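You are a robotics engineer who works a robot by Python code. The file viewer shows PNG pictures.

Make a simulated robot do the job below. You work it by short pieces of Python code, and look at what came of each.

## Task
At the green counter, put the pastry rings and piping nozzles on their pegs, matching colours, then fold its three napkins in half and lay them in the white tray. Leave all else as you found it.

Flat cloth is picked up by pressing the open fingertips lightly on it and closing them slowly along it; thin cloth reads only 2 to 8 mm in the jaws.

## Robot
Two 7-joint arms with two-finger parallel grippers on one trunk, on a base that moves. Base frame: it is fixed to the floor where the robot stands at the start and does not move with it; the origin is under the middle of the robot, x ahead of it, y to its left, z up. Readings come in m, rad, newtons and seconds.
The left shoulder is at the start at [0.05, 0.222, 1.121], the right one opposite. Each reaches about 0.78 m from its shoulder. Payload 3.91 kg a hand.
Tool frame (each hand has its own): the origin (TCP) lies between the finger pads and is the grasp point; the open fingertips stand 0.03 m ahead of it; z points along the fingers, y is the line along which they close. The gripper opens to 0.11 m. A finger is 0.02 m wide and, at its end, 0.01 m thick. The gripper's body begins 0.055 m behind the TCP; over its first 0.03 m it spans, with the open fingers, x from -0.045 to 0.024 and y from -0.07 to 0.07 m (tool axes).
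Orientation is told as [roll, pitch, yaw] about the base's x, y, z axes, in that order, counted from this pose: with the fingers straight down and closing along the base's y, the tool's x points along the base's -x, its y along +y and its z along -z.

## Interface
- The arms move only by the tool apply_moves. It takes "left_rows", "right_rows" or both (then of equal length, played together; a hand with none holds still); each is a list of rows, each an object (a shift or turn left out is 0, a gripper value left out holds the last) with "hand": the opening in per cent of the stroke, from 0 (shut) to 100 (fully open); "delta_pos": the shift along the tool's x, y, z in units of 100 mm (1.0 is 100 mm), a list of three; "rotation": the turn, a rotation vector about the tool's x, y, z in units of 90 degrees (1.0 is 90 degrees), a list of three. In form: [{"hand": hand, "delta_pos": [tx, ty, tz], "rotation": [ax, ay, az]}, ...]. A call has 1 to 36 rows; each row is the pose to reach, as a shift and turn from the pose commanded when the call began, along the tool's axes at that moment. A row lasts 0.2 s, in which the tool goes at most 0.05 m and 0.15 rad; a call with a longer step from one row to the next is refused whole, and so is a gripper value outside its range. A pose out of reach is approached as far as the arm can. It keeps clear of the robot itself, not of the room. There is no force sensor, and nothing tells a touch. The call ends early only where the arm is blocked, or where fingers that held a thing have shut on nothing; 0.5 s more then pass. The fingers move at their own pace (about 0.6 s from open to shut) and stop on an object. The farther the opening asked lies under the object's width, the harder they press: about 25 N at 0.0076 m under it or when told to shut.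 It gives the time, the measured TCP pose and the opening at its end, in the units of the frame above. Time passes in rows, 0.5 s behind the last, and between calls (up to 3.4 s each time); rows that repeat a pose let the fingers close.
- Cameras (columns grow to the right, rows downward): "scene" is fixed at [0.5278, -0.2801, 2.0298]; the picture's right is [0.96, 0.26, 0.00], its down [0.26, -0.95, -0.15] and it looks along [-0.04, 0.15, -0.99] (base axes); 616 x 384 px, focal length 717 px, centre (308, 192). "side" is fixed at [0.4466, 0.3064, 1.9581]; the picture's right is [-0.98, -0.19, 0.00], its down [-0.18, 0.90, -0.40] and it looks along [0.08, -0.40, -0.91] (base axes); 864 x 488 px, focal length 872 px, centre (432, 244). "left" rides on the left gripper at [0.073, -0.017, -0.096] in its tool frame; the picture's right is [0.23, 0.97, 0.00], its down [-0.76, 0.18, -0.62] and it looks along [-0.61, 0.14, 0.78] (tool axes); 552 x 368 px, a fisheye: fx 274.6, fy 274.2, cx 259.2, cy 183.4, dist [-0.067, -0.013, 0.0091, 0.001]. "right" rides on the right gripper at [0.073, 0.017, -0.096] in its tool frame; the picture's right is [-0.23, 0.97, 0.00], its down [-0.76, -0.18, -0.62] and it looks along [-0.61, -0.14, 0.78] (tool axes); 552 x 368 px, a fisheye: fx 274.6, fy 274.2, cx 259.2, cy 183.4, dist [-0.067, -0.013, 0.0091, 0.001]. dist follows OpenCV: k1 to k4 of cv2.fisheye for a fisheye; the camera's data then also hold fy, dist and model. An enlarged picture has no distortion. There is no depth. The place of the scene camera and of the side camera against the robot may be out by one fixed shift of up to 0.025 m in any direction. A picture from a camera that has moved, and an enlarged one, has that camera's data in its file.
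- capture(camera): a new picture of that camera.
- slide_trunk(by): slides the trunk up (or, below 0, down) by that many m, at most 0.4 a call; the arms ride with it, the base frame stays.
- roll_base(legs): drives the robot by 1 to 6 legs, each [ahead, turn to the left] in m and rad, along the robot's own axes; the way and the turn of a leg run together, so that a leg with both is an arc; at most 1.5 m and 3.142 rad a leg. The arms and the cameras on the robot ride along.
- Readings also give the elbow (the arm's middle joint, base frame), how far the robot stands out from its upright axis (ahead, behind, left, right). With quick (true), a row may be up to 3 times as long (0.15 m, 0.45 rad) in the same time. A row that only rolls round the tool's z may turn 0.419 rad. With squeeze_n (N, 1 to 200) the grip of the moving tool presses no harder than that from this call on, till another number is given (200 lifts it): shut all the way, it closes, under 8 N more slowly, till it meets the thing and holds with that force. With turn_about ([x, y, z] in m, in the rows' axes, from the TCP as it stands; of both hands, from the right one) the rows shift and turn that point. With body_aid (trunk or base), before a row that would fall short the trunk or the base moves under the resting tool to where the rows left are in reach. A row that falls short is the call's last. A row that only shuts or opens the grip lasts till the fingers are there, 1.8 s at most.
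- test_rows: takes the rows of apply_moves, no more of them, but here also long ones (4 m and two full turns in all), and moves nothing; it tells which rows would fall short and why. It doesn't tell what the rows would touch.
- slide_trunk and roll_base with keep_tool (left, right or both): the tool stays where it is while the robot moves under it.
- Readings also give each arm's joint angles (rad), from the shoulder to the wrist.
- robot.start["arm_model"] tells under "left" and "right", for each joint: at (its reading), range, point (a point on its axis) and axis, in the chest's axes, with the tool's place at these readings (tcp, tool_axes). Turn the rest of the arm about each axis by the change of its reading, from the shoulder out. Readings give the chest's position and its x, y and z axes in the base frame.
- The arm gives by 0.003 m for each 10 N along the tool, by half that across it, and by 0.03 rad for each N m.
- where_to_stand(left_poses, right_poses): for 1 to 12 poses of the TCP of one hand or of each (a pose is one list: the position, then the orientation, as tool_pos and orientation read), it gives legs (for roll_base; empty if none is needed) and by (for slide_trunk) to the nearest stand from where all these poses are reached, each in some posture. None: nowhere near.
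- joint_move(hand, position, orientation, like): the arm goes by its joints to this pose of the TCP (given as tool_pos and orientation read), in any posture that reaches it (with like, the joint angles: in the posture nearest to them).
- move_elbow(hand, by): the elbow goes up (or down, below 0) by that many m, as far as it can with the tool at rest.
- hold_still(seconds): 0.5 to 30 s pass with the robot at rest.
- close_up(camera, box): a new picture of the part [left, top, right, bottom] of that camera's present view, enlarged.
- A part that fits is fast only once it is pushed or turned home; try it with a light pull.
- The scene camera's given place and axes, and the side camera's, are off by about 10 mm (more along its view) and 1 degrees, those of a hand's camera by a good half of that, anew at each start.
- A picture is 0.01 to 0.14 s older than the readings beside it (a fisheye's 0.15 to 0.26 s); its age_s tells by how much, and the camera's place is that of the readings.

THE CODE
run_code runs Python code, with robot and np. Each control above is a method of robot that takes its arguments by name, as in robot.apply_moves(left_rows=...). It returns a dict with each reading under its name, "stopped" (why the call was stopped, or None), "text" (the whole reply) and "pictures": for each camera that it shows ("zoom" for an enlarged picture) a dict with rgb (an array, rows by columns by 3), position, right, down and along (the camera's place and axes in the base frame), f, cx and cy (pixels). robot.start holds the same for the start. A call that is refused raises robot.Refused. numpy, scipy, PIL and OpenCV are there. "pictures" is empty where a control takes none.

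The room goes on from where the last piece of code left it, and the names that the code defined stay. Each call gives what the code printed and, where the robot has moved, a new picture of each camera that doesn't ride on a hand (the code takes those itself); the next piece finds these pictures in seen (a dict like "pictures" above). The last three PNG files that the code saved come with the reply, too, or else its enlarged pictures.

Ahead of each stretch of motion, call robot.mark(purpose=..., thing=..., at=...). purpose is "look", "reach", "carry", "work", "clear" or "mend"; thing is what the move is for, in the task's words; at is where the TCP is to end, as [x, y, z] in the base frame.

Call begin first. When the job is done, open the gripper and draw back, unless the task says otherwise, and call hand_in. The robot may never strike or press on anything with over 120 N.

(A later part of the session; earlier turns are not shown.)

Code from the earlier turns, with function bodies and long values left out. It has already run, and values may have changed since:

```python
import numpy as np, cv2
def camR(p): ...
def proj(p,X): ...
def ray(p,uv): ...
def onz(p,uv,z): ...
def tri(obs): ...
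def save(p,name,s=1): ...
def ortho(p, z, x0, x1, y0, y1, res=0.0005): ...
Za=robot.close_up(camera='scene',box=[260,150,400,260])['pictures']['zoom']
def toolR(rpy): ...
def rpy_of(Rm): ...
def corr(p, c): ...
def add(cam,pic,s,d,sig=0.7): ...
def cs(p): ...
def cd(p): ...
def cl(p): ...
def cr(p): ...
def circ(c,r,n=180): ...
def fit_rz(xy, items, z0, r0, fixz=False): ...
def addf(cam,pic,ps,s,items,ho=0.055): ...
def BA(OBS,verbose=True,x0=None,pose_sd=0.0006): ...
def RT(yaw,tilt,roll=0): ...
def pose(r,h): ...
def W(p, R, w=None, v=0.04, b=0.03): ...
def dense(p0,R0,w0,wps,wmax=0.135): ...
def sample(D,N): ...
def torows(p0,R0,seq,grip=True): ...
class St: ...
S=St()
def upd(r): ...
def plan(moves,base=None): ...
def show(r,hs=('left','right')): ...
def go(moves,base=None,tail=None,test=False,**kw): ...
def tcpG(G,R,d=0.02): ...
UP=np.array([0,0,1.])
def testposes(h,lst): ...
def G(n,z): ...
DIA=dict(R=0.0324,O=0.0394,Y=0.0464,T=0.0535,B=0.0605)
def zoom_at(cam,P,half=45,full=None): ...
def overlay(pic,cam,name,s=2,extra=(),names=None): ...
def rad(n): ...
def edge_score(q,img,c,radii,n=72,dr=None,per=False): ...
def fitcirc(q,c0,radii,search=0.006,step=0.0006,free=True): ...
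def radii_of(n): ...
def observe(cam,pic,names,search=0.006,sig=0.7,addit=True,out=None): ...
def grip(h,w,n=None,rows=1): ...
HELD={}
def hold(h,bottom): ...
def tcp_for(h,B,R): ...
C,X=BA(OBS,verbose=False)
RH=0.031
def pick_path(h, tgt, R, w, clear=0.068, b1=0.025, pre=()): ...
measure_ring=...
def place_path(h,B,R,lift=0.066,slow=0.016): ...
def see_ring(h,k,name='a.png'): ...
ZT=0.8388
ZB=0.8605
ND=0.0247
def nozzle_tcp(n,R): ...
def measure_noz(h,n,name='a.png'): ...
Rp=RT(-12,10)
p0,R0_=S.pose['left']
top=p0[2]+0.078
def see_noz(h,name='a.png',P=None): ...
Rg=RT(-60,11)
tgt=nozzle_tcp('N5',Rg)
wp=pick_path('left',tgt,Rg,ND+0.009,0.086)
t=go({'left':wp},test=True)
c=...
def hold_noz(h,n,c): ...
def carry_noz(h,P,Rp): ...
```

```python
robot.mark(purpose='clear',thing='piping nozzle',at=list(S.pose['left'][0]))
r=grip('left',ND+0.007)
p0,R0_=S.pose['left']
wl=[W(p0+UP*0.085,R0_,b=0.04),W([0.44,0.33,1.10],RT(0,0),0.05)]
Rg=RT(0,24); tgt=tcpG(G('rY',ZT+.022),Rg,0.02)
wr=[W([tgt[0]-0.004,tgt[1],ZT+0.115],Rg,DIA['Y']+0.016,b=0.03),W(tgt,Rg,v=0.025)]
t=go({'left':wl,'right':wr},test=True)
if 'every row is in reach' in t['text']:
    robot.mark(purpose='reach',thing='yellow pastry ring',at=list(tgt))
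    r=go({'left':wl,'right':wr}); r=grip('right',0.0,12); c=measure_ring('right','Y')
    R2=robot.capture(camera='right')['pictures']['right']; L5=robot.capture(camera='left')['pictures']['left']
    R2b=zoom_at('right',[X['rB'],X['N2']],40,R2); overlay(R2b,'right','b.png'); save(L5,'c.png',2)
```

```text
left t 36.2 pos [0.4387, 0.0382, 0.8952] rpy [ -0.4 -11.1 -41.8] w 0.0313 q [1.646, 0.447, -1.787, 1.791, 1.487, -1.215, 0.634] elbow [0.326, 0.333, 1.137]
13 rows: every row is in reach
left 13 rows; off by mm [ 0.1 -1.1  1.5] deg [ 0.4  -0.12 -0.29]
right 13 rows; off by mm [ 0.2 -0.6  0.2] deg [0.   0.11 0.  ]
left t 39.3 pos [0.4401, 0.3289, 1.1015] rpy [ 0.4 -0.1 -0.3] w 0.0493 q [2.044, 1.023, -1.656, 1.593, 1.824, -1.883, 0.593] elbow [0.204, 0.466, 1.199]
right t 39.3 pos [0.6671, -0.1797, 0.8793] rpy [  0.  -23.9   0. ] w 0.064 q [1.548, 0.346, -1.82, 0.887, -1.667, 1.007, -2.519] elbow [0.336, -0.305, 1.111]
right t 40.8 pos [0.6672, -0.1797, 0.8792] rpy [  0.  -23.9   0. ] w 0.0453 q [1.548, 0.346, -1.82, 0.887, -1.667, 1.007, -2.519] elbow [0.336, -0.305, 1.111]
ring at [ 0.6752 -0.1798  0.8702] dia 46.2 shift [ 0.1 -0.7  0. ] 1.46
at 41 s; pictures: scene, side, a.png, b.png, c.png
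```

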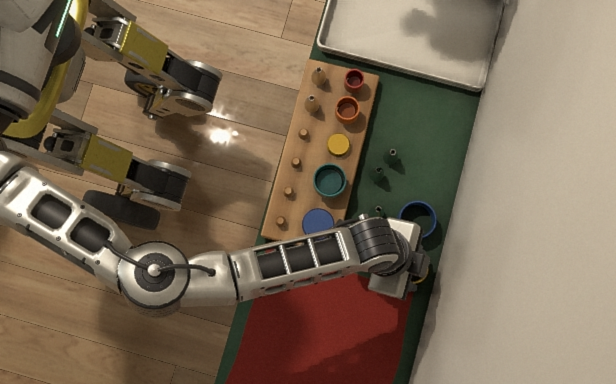

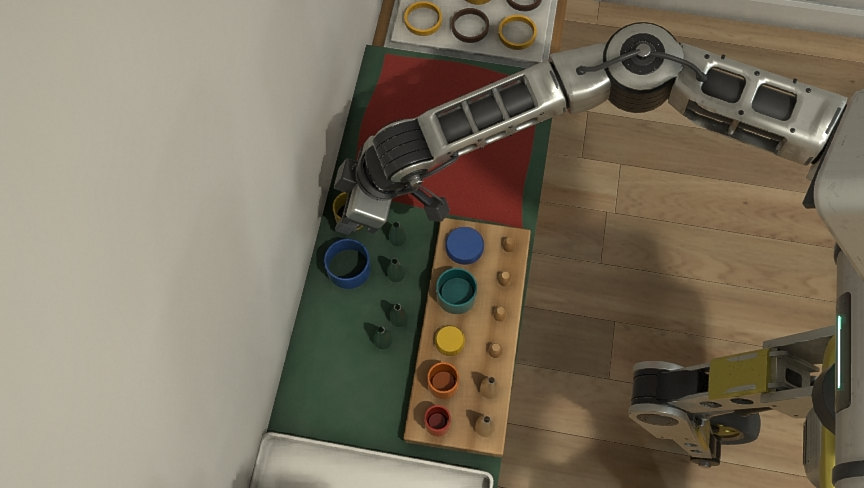

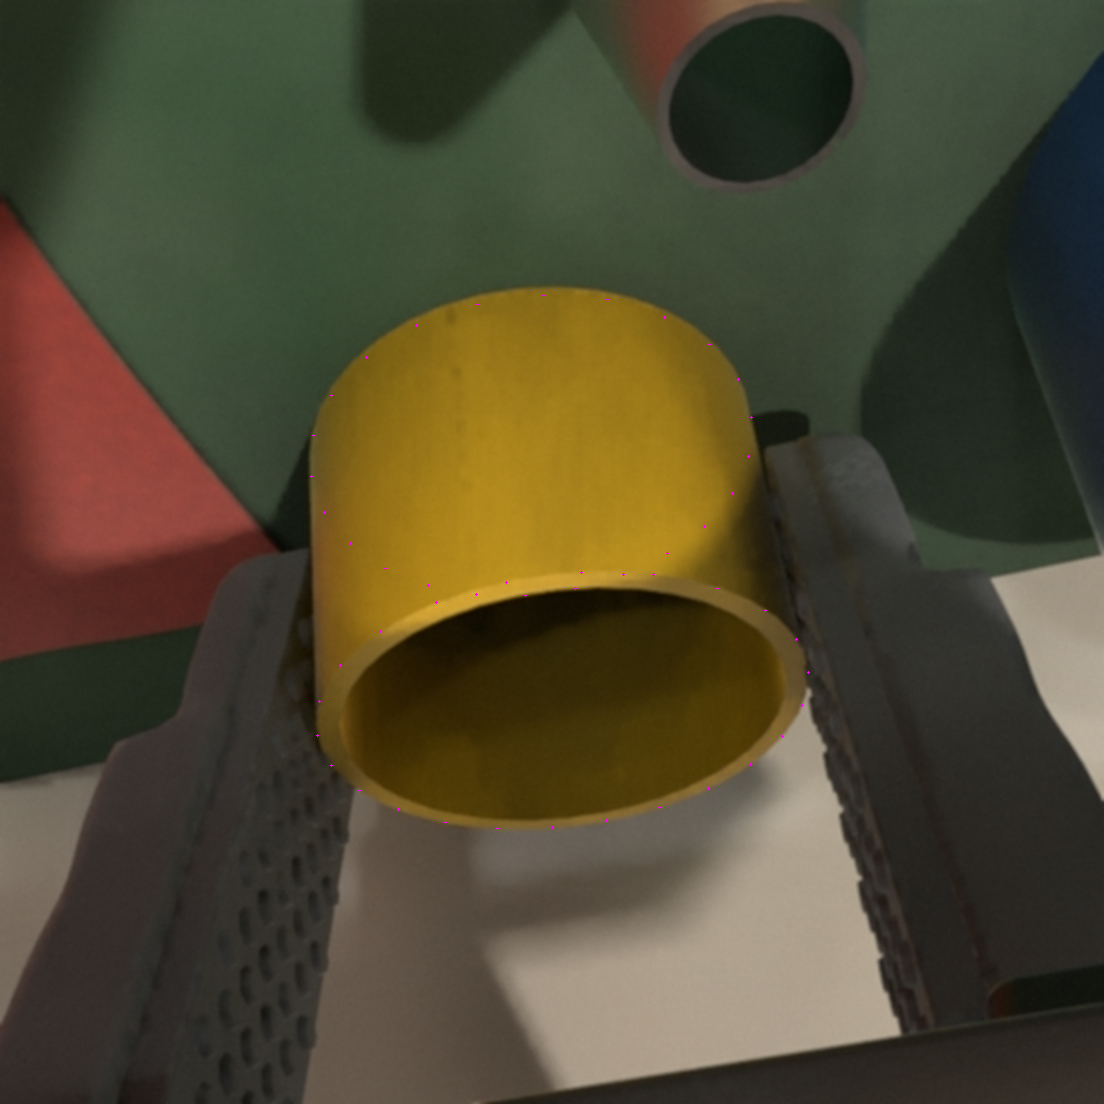

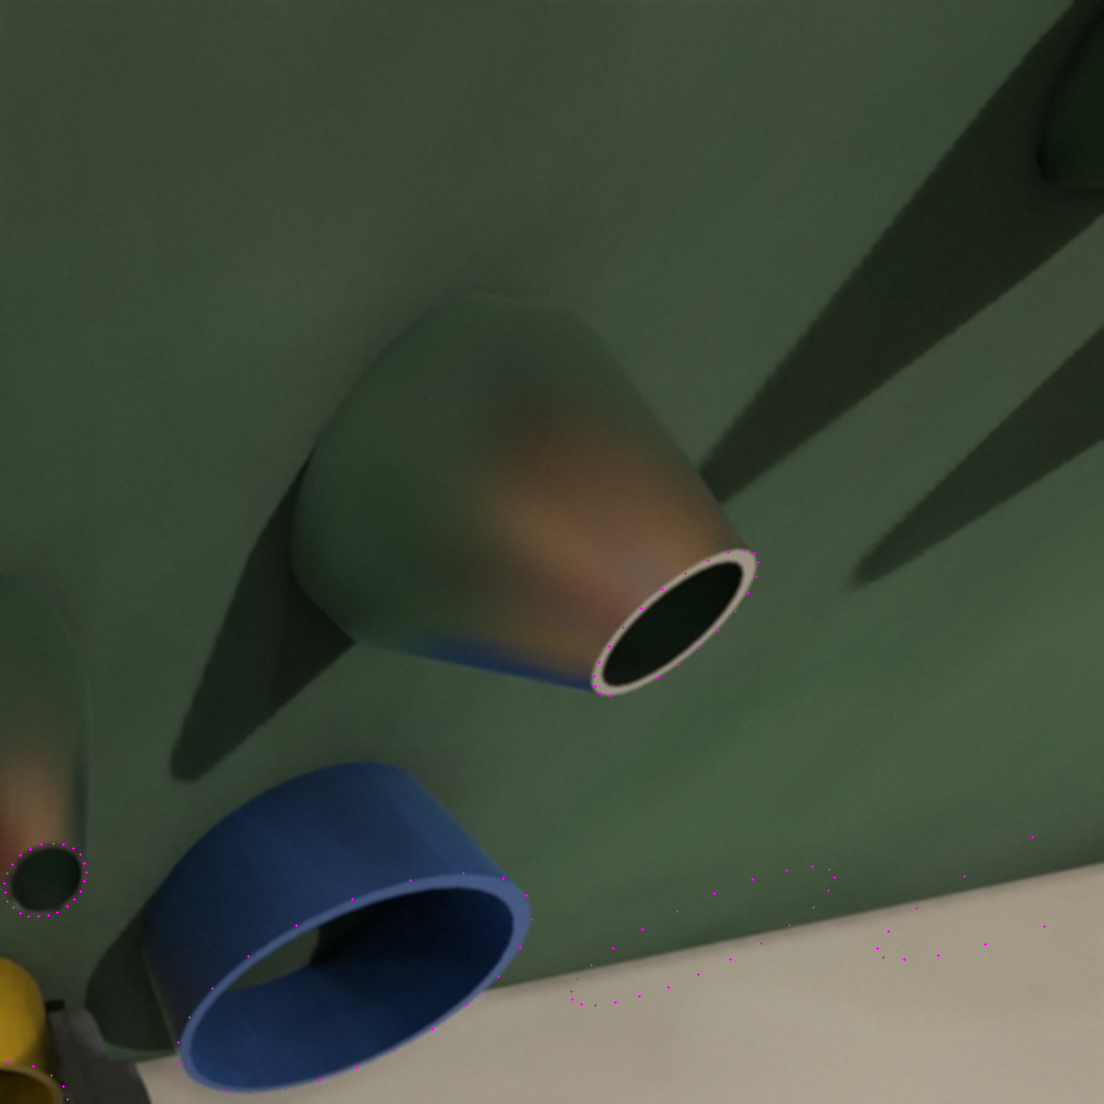

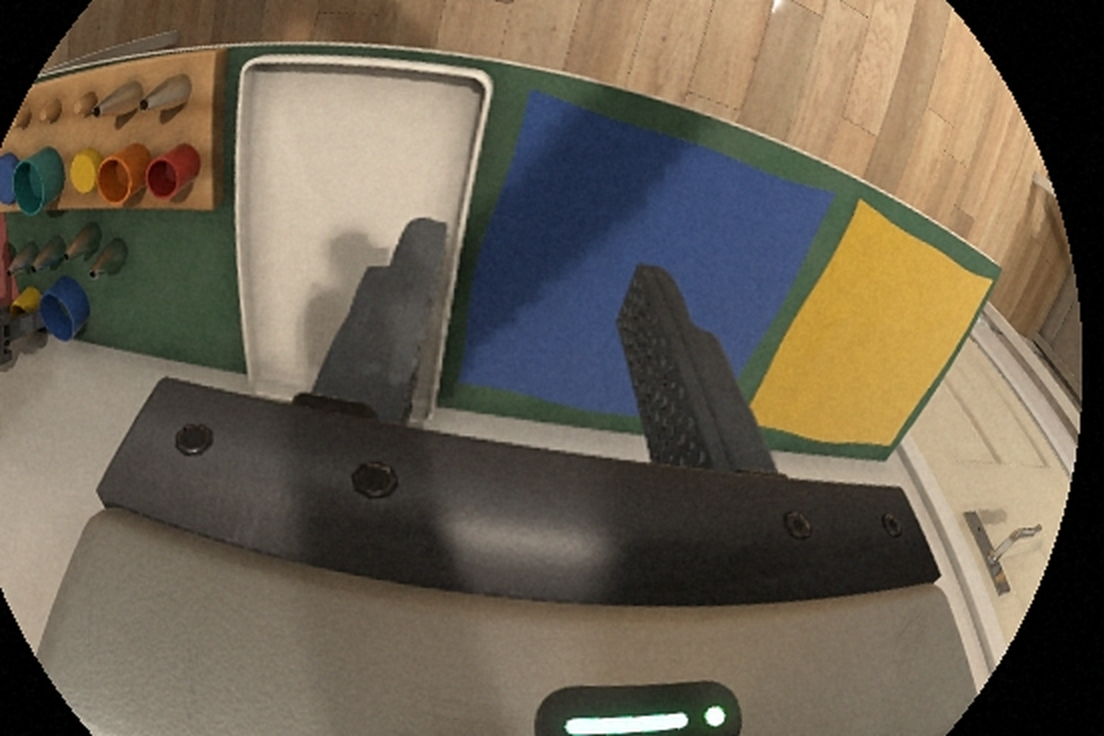

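```python
hold('right',[c[0],c[1],ZT])
Rp=RT(52,24)
wp,tgt=place_path('right',G('pY',ZB+0.0005),Rp,lift=0.074,slow=0.018)
t=go({'right':wp},test=True)
if 'every row is in reach' in t['text']:
    robot.mark(purpose='carry',thing='yellow pastry ring',at=list(tgt))
    r=go({'right':wp}); see_ring('right','Y')
```

```text
held bottom in tool [ 0.0091 -0.0001  0.0402]
14 rows: every row is in reach
right 14 rows; off by mm [-0.2  0.9 -0.1] deg [-0.   -0.2  -0.16]
right t 43.9 pos [0.4992, -0.0235, 0.9013] rpy [ -0.2 -24.1  51.9] w 0.0453 q [1.639, 0.459, -1.813, 1.651, -1.665, 0.953, -2.81] elbow [0.325, -0.337, 1.136]
ring top off peg mm [1.7 1.2] dia 47.0 1.54
at 44 s; pictures: scene, side, a.png
```

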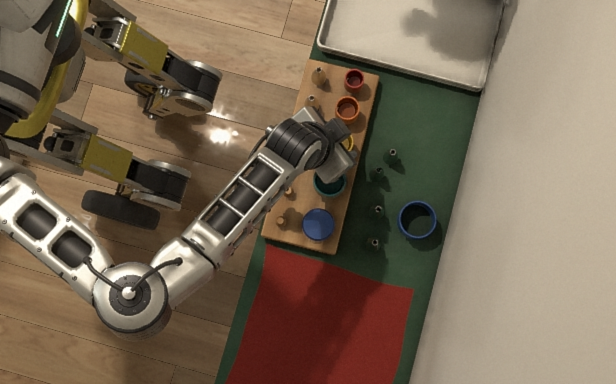

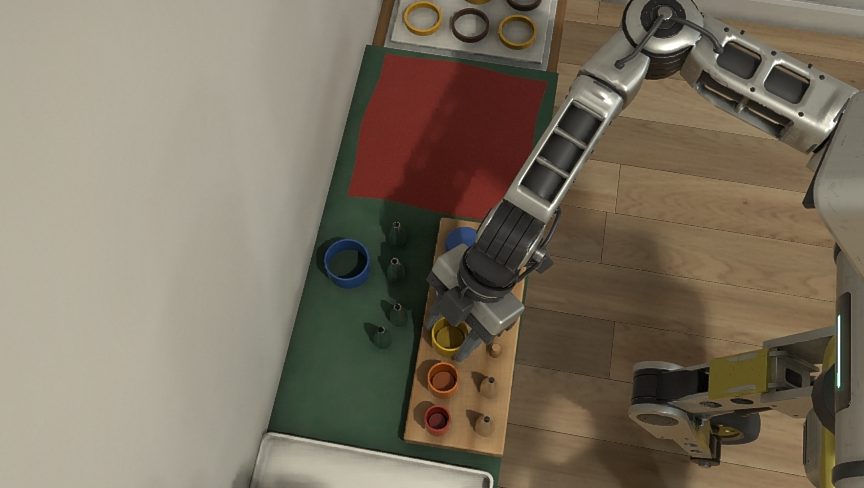

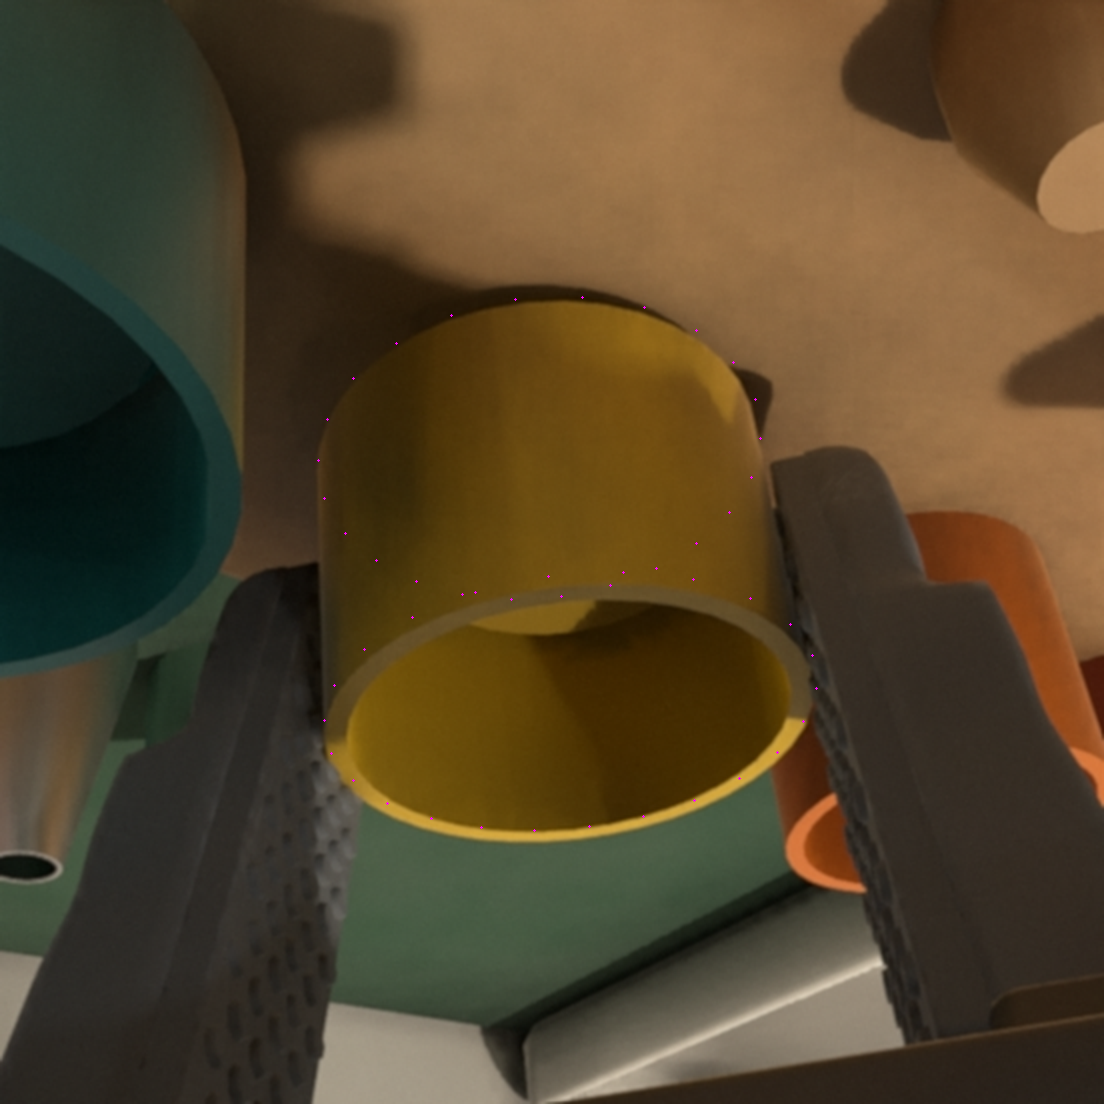

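```python
robot.mark(purpose='clear',thing='yellow pastry ring',at=list(S.pose['right'][0]))
r=grip('right',DIA['Y']+0.006); see_ring('right','Y','b.png')
Rg=RT(15,24); tgt=tcpG(G('rB',ZT+.022),Rg,0.02)
wp=pick_path('right',tgt,Rg,DIA['B']+0.014,0.08)
t=go({'right':wp},test=True)
if 'every row is in reach' in t['text']:
    robot.mark(purpose='reach',thing='blue pastry ring',at=list(tgt))
    r=go({'right':wp}); r=grip('right',0.0,12); c=measure_ring('right','B')
```

```text
right t 44.5 pos [0.4992, -0.0233, 0.9012] rpy [ -0.2 -24.1  52. ] w 0.0523 q [1.639, 0.459, -1.813, 1.651, -1.665, 0.953, -2.81] elbow [0.325, -0.337, 1.136]
ring top off peg mm [1.6 1.2] dia 46.8 1.64
10 rows: every row is in reach
right 10 rows; off by mm [ 0.5 -0.7  0.1] deg [0.17 0.16 0.1 ]
right t 46.9 pos [0.6534, -0.1046, 0.8792] rpy [  0.2 -23.9  15. ] w 0.0748 q [1.541, 0.262, -1.796, 0.922, -1.634, 0.986, -2.683] elbow [0.342, -0.28, 1.109]
right t 48.2 pos [0.6533, -0.104, 0.8792] rpy [  0.2 -23.9  15. ] w 0.0588 q [1.541, 0.262, -1.796, 0.922, -1.635, 0.984, -2.681] elbow [0.342, -0.28, 1.109]
ring at [ 0.6614 -0.1023  0.8702] dia 60.2 shift [ 0.6 -0.4  0. ] 1.57
at 48 s; pictures: scene, side, b.png, a.png
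```

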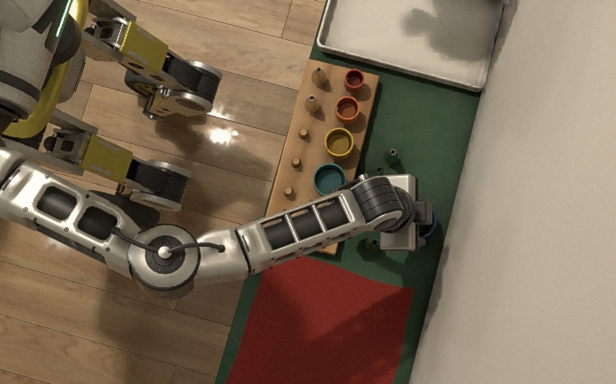

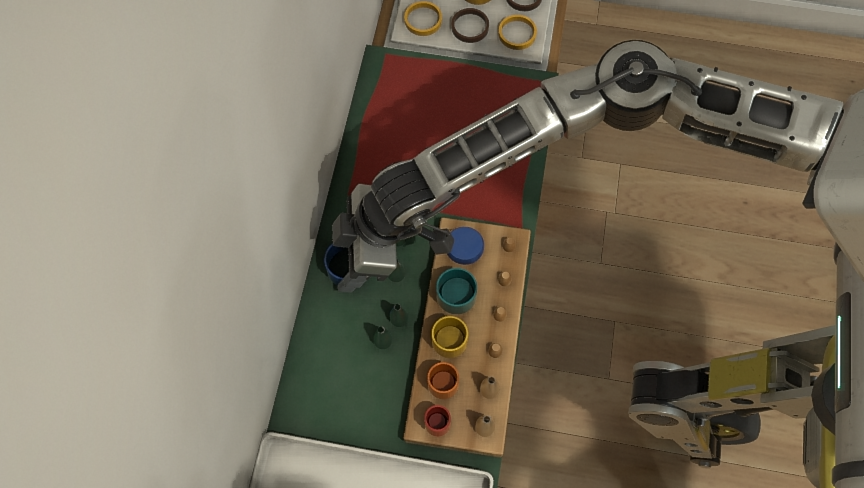

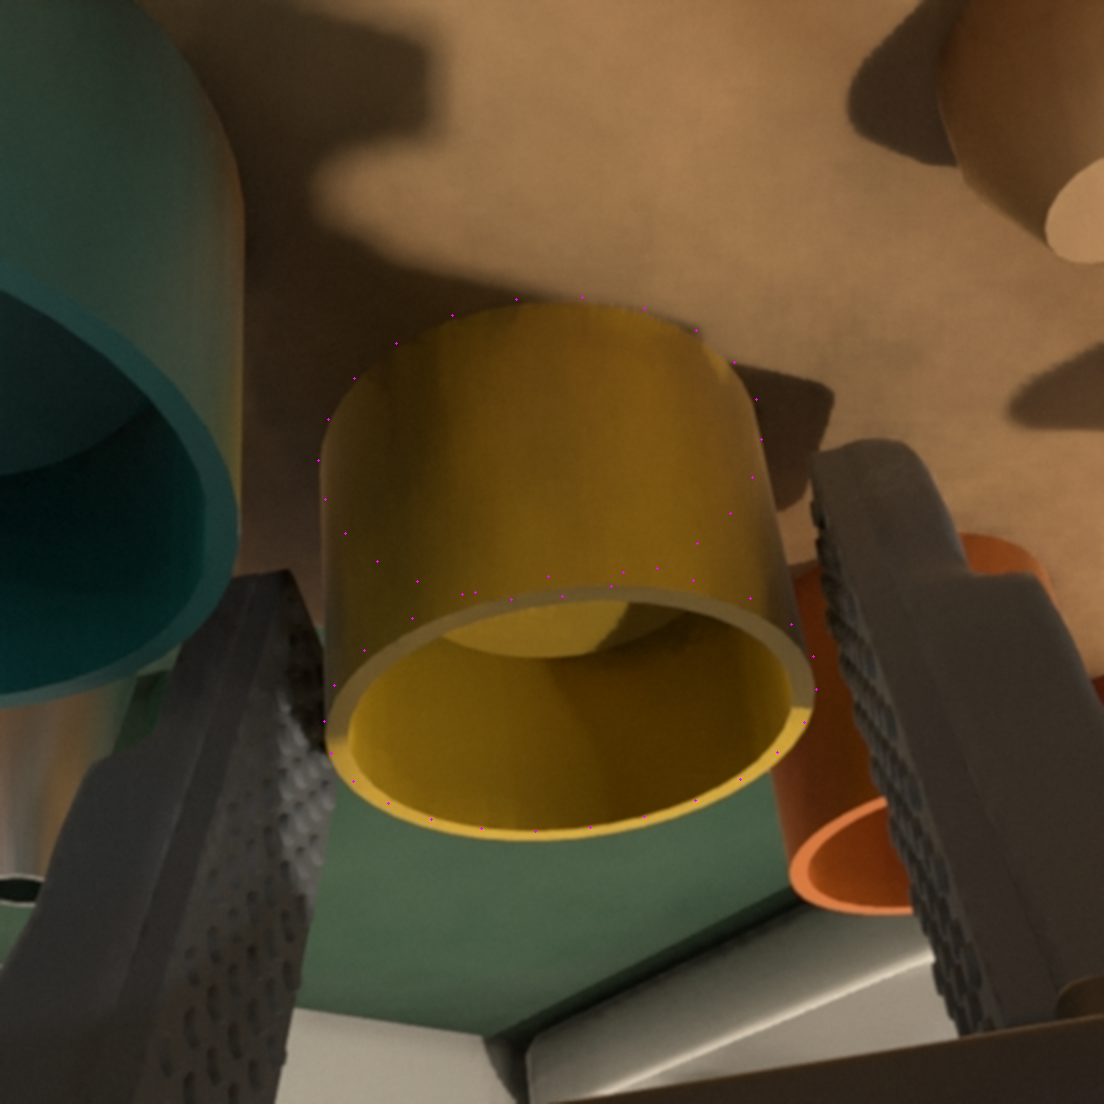

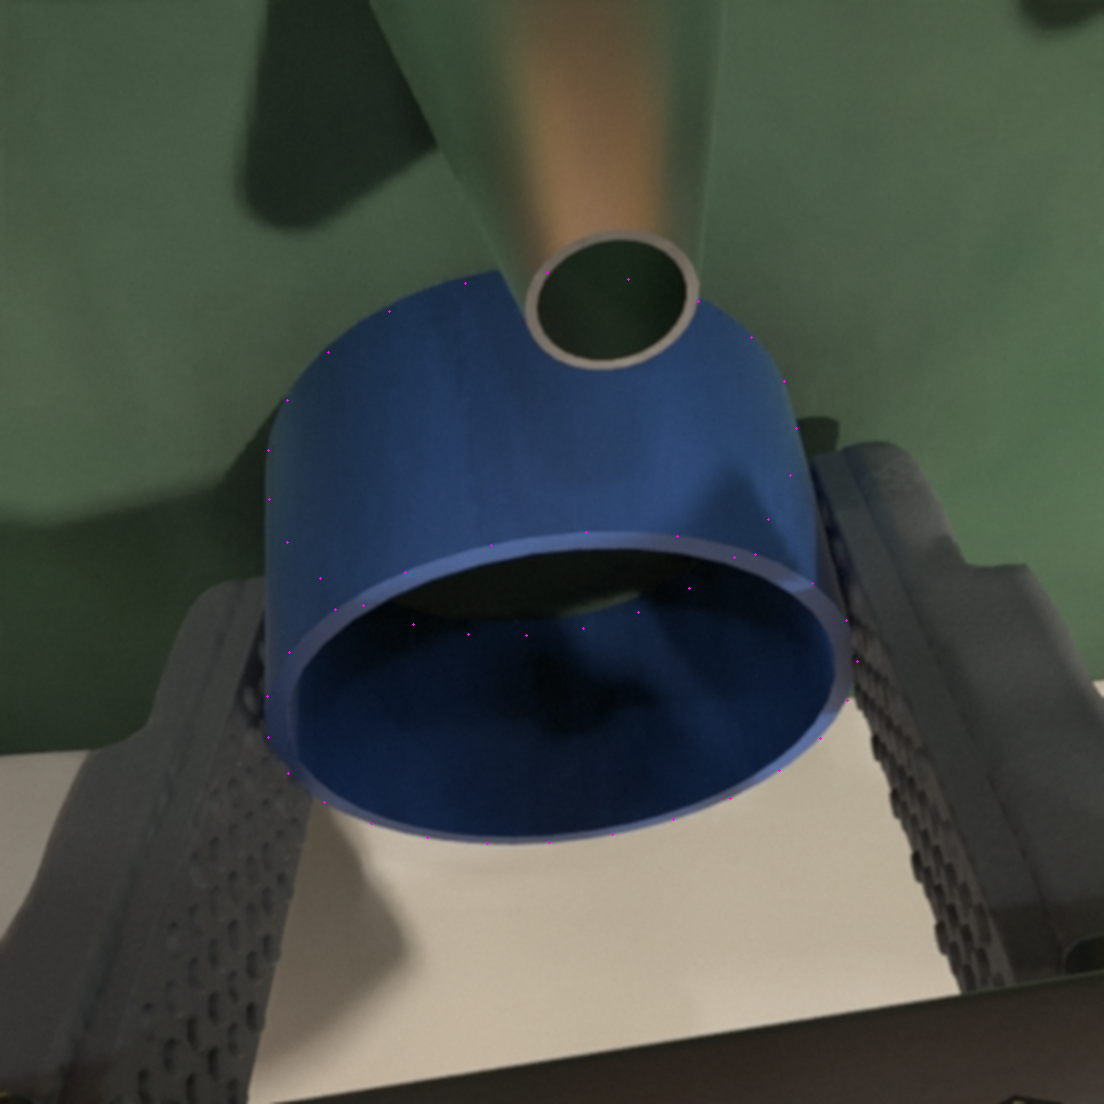

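```python
hold('right',[c[0]-0.0003,c[1],ZT])
Rp=RT(40,24)
wp,tgt=place_path('right',G('pB',ZB+0.0005),Rp,lift=0.074,slow=0.018)
t=go({'right':wp},test=True)
if 'every row is in reach' in t['text']:
    robot.mark(purpose='carry',thing='blue pastry ring',at=list(tgt))
    r=go({'right':wp}); see_ring('right','B')
```

```text
held bottom in tool [ 0.0091 -0.0005  0.0402]
11 rows: every row is in reach
right 11 rows; off by mm [-0.4  0.2  3. ] deg [-0.04 -0.19 -0.25]
right t 50.7 pos [0.502, -0.1587, 0.9044] rpy [ -0.2 -24.1  39.8] w 0.0587 q [1.658, 0.827, -1.827, 1.801, -1.693, 0.967, -2.817] elbow [0.265, -0.428, 1.135]
ring top off peg mm [1.1 0.7] dia 61.1 1.26
at 51 s; pictures: scene, side, a.png
```

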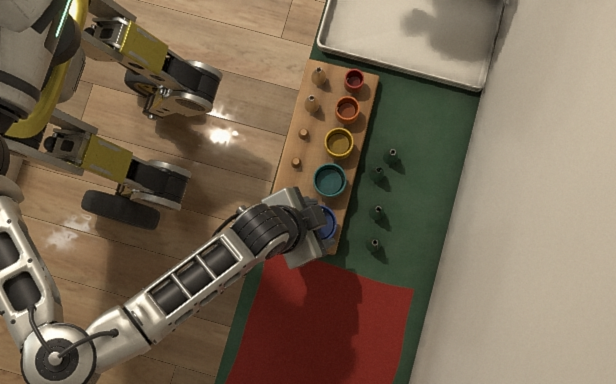

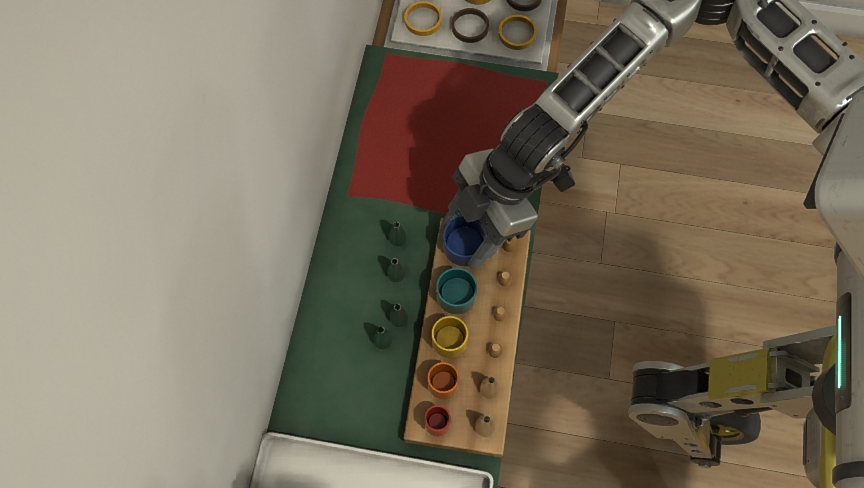

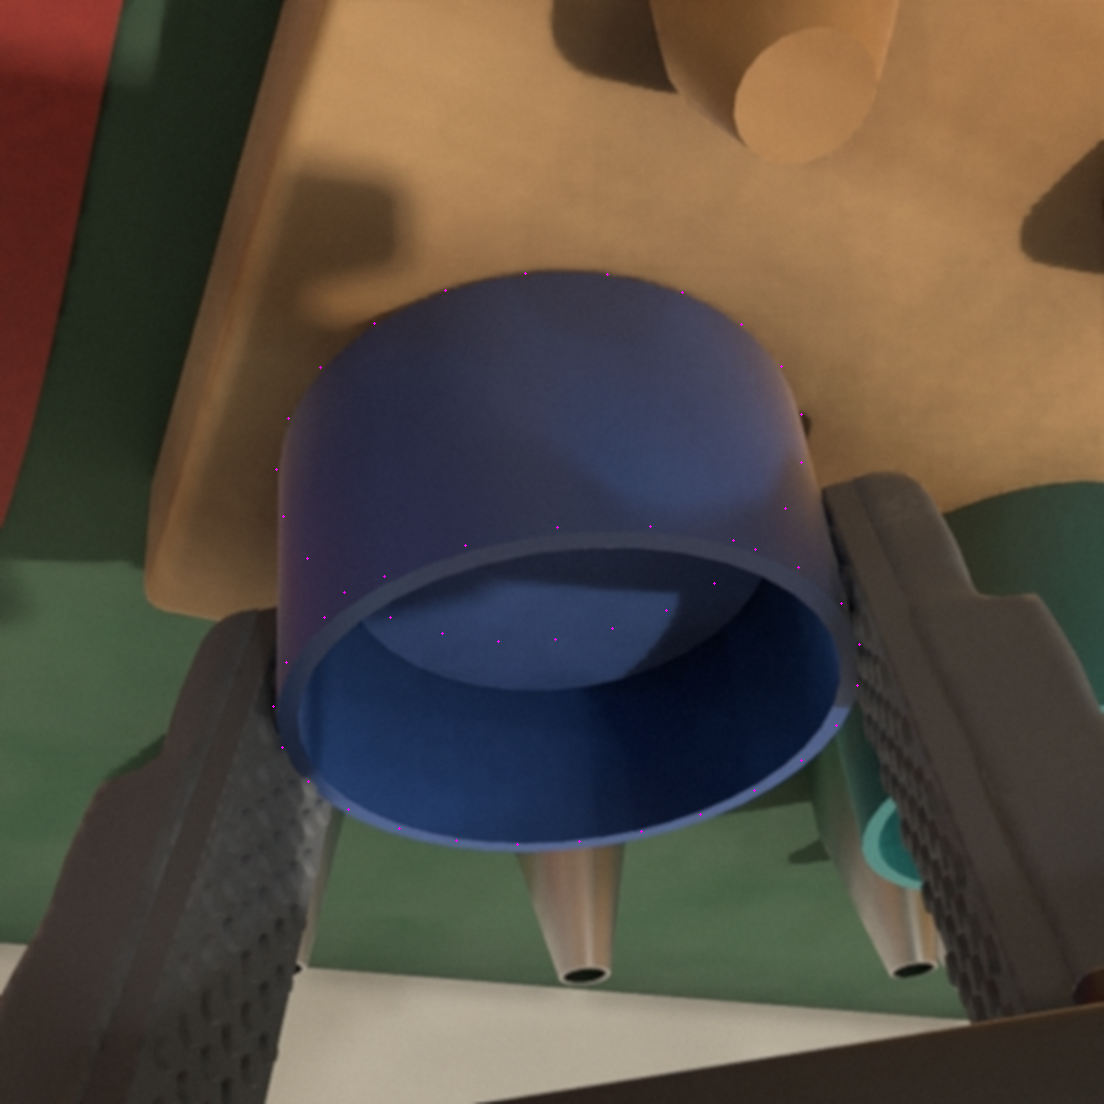

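```python
robot.mark(purpose='clear',thing='blue pastry ring',at=list(S.pose['right'][0]))
r=grip('right',DIA['B']+0.006); see_ring('right','B','b.png'); print(r['text'])
Zk=zoom_at('side',[X['pB'],X['pT'],X['P1']],30); overlay(Zk,'side','a.png',s=1,extra=[(G('p'+k,ZB+RH),DIA[k]/2) for k in 'BTY'],names=['P1','P2','P3','N1','N2'])
```

```text
right t 51.4 pos [0.5021, -0.1587, 0.9002] rpy [ -0.1 -24.1  40.3] w 0.0666 q [1.649, 0.827, -1.831, 1.798, -1.695, 0.96, -2.827] elbow [0.265, -0.428, 1.133]
ring top off peg mm [1.7 1.3] dia 61.4 1.35
t: 51.4
left_tool_pos: [0.4405, 0.3291, 1.1011]
left_orientation: [0.007, -0.002, -0.005]
left_width: 0.0493
left_joint angles: [2.044, 1.021, -1.656, 1.592, 1.822, -1.885, 0.592]
left_elbow: [0.204, 0.466, 1.198]
right_tool_pos: [0.5021, -0.1587, 0.9002]
right_orientation: [-0.002, -0.421, 0.703]
right_width: 0.0666
right_joint angles: [1.649, 0.827, -1.831, 1.798, -1.695, 0.96, -2.827]
right_elbow: [0.265, -0.428, 1.133]
right joints allow a turn about the tool's z of: [5.76, -0.175]
trunk travel left (down, up): [-0.363, 0.119]
robot x, y, heading: [-0.0009, -0.0013, -0.004]
stands out: [0.55, 0.29, 0.53, 0.5]
chest position: [-0.0001, -0.0, 1.1211]
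chest axes: [[1.0, 0.0001, 0.0001], [-0.0001, 1.0, 0.0], [-0.0001, 0.0, 1.0]]
at 51 s; pictures: scene, side, b.png, a.png
```

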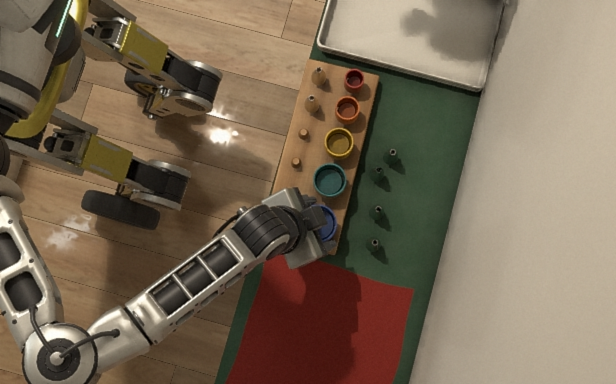

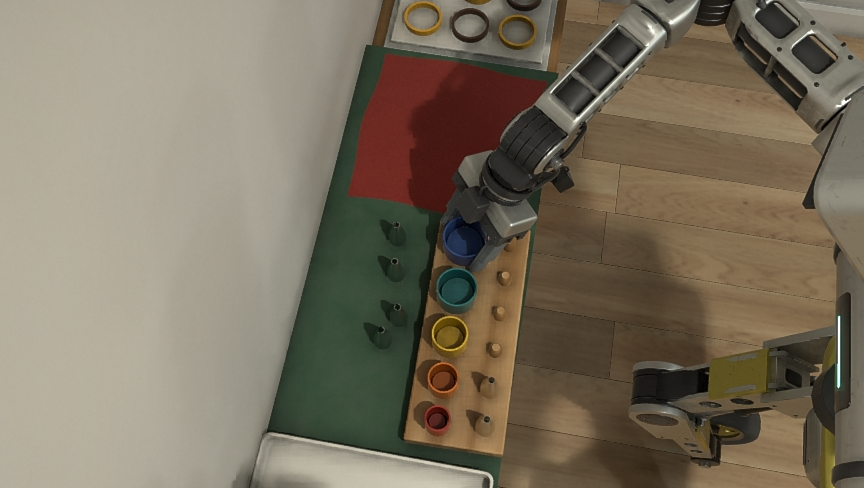

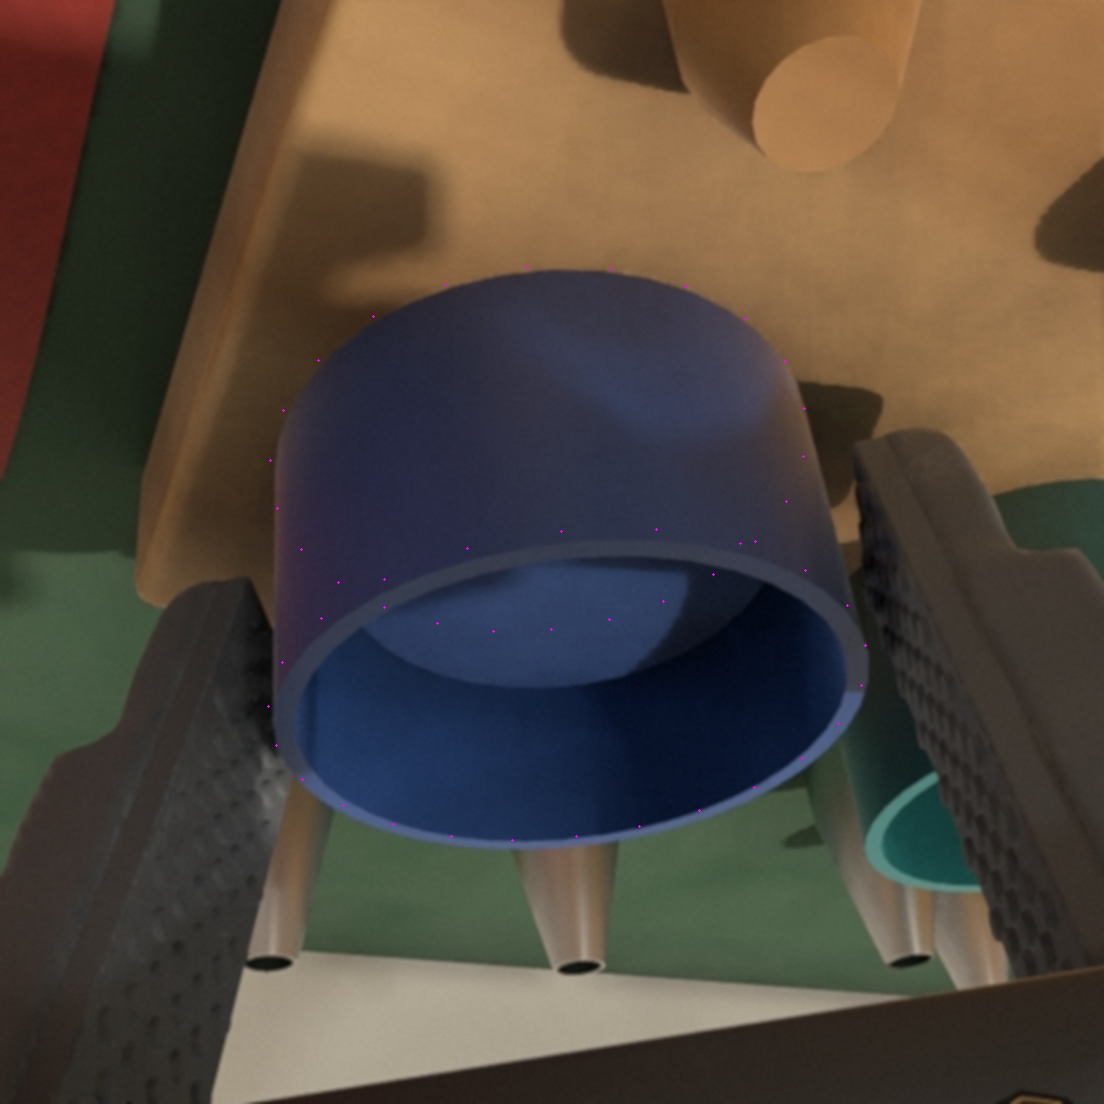

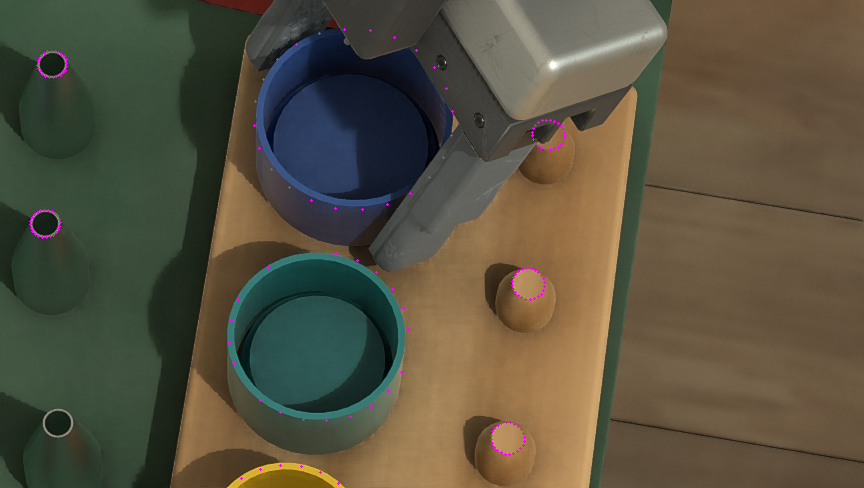

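```python
def fetch_noz(h,n,Rg,clear=0.086):
    global c
    tgt=nozzle_tcp(n,Rg); wp=pick_path(h,tgt,Rg,ND+0.009,clear)
    t=go({h:wp},test=True)
    if 'every row is in reach' not in t['text']: return False
    robot.mark(purpose='reach',thing='piping nozzle',at=list(tgt))
    go({h:wp}); grip(h,0.0,9); c=measure_noz(h,n); hold_noz(h,n,c); return True
print('board back edge',onz(cs(Za),np.array([830,10])/2,ZB),onz(cs(Za),np.array([660,715])/2,ZB))
fetch_noz('right','N3',RT(45,11))
```

```text
board back edge [ 0.54258739 -0.01754667  0.8605    ] [ 0.54940556 -0.18879422  0.8605    ]
9 rows: right hand would fall short: row 5, 6, 7, 8, 9 (row 5: joint 7 at its end (1 is at the shoulder); short by 0.015 m and 0.035 rad; another posture of the arm reaches the last pose; with body_aid the robot looks for a place from which the rows are in reach)
at 51 s; pictures: scene, side
```

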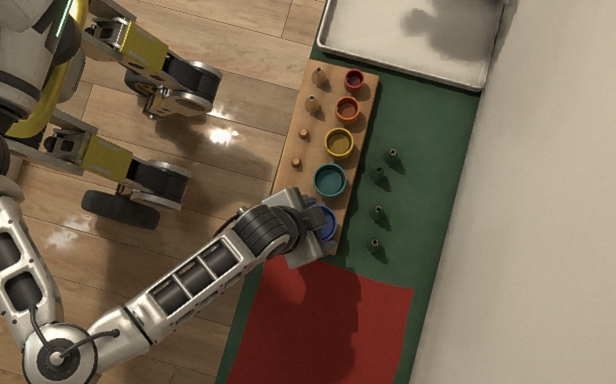

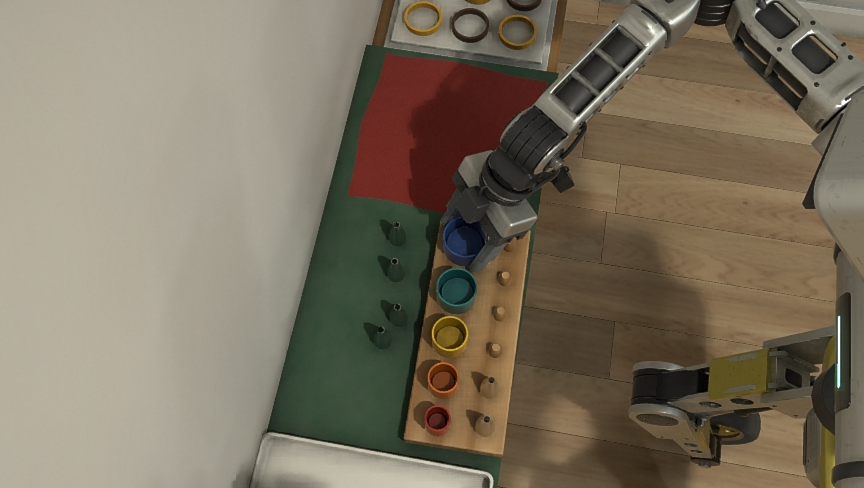

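```python
for n,yaw,tilt in [('N4',42,13),('N4',38,13),('N4',35,13),('N3',38,13)]:
    Rg=RT(yaw,tilt); print(n,yaw,tilt,end=' '); go({'right':pick_path('right',nozzle_tcp(n,Rg),Rg,ND+0.009,0.086)},test=True)
```

```text
N4 42 13 10 rows: right hand would fall short: row 6, 7, 8, 9, 10 (row 6: joint 7 at its end (1 is at the shoulder); short by 0.003 m and 0.0 rad; another posture of the arm reaches the last pose; with body_aid the robot looks for a place from which the rows are in reach)
N4 38 13 10 rows: every row is in reach
N4 35 13 10 rows: every row is in reach
N3 38 13 9 rows: every row is in reach
at 51 s; pictures: scene, side
```

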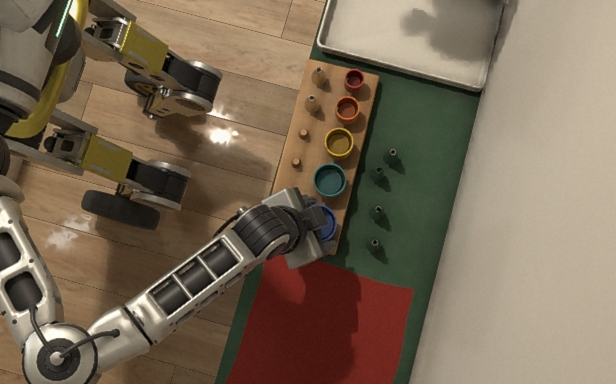

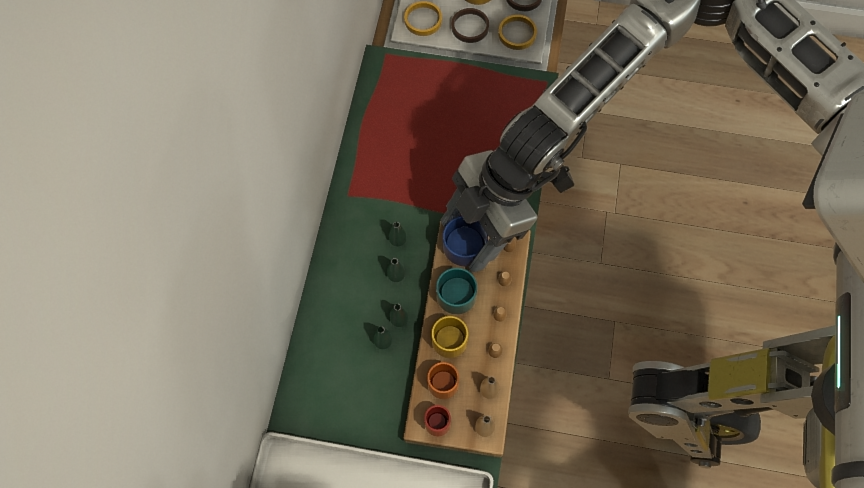

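```python
fetch_noz('right','N4',RT(37,13))
```

```text
10 rows: every row is in reach
right 10 rows; off by mm [ 1.  -1.  -0.2] deg [-0.07  0.09 -0.27]
right t 53.8 pos [0.5893, -0.0137, 0.8722] rpy [  0.  -12.9  36.7] w 0.0336 q [1.548, 0.101, -1.792, 0.932, -1.499, 1.155, -2.946] elbow [0.348, -0.233, 1.11]
right t 55.0 pos [0.5891, -0.0137, 0.8723] rpy [  0.  -12.9  36.7] w 0.0226 q [1.548, 0.101, -1.792, 0.934, -1.499, 1.155, -2.946] elbow [0.348, -0.233, 1.11]
tip at [ 0.5948 -0.0107  0.8842] dia 9.3 shift [ 2.  -1.3  0. ] 2.31
held bottom in tool [ 0.0017 -0.      0.034 ]
at 55 s; pictures: scene, side, a.png
```

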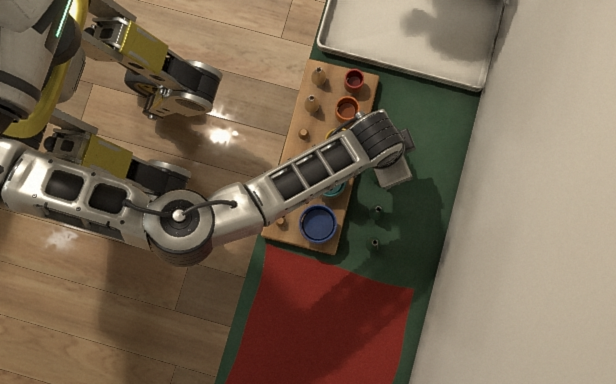

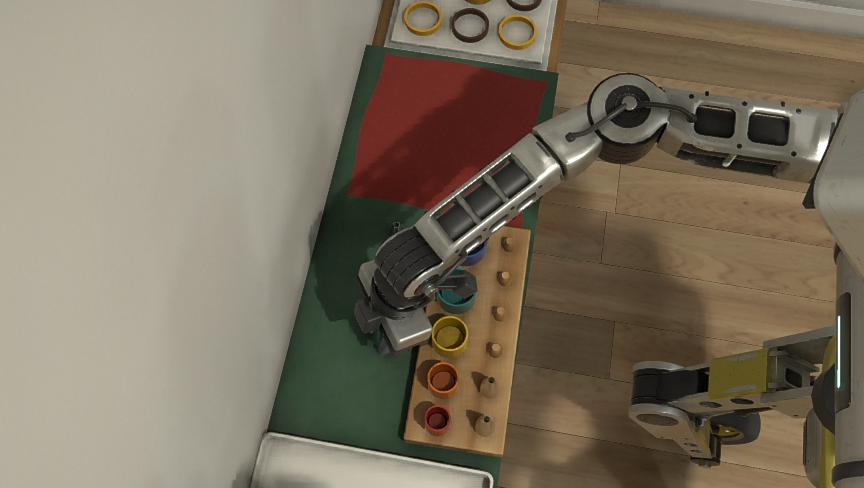

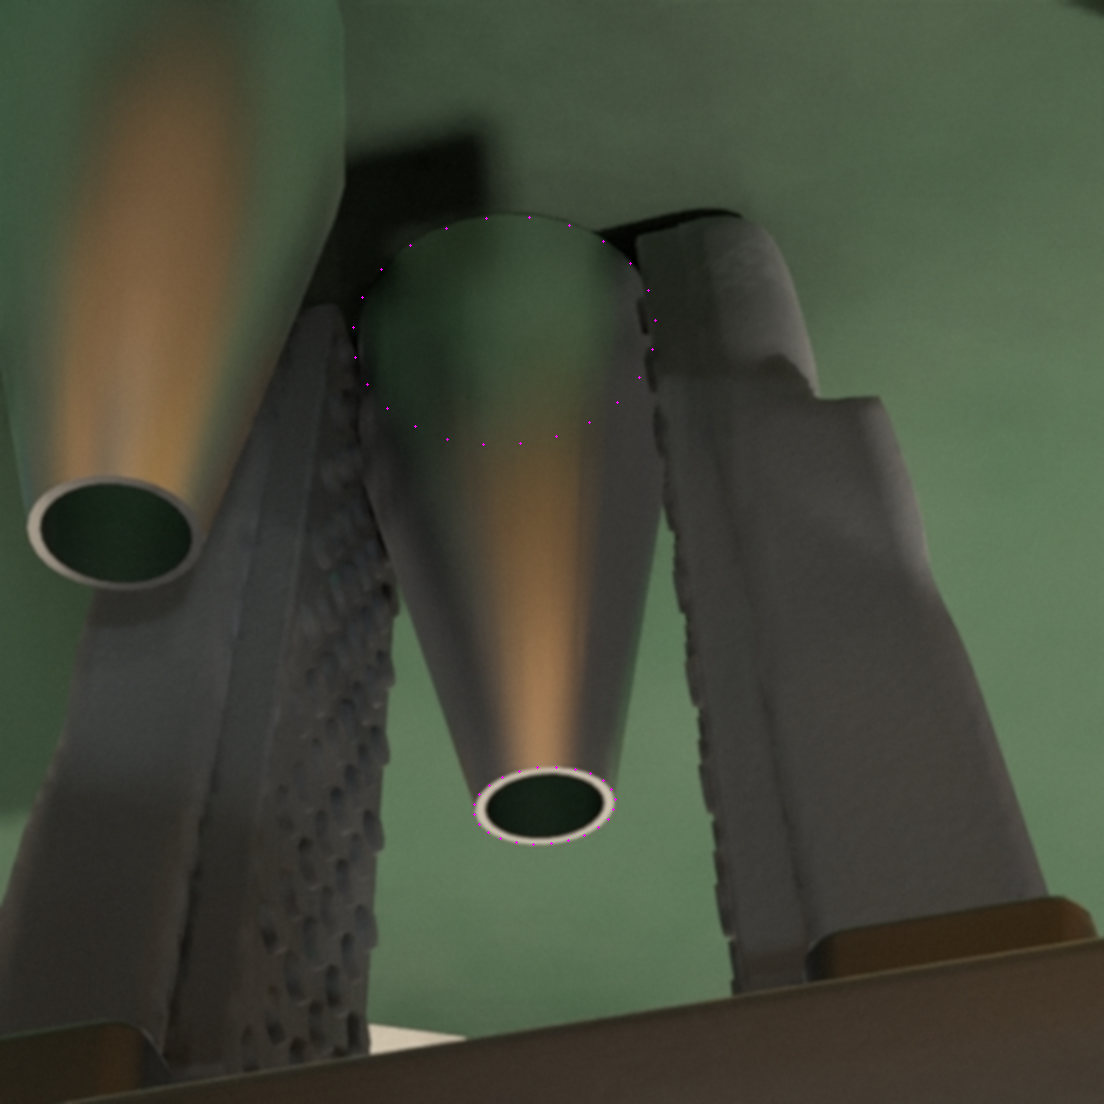

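```python
ok=carry_noz('right','P4',RT(25,13))
```

```text
11 rows: every row is in reach
right 11 rows; off by mm [-0.4  0.1  0. ] deg [-0.35  0.08  0.03]
right t 57.6 pos [0.4386, -0.0185, 0.8944] rpy [ -0.3 -12.8  25.1] w 0.0225 q [1.744, 0.34, -1.909, 1.784, -1.67, 1.148, -2.107] elbow [0.334, -0.304, 1.164]
at 58 s; pictures: scene, side, b.png
```

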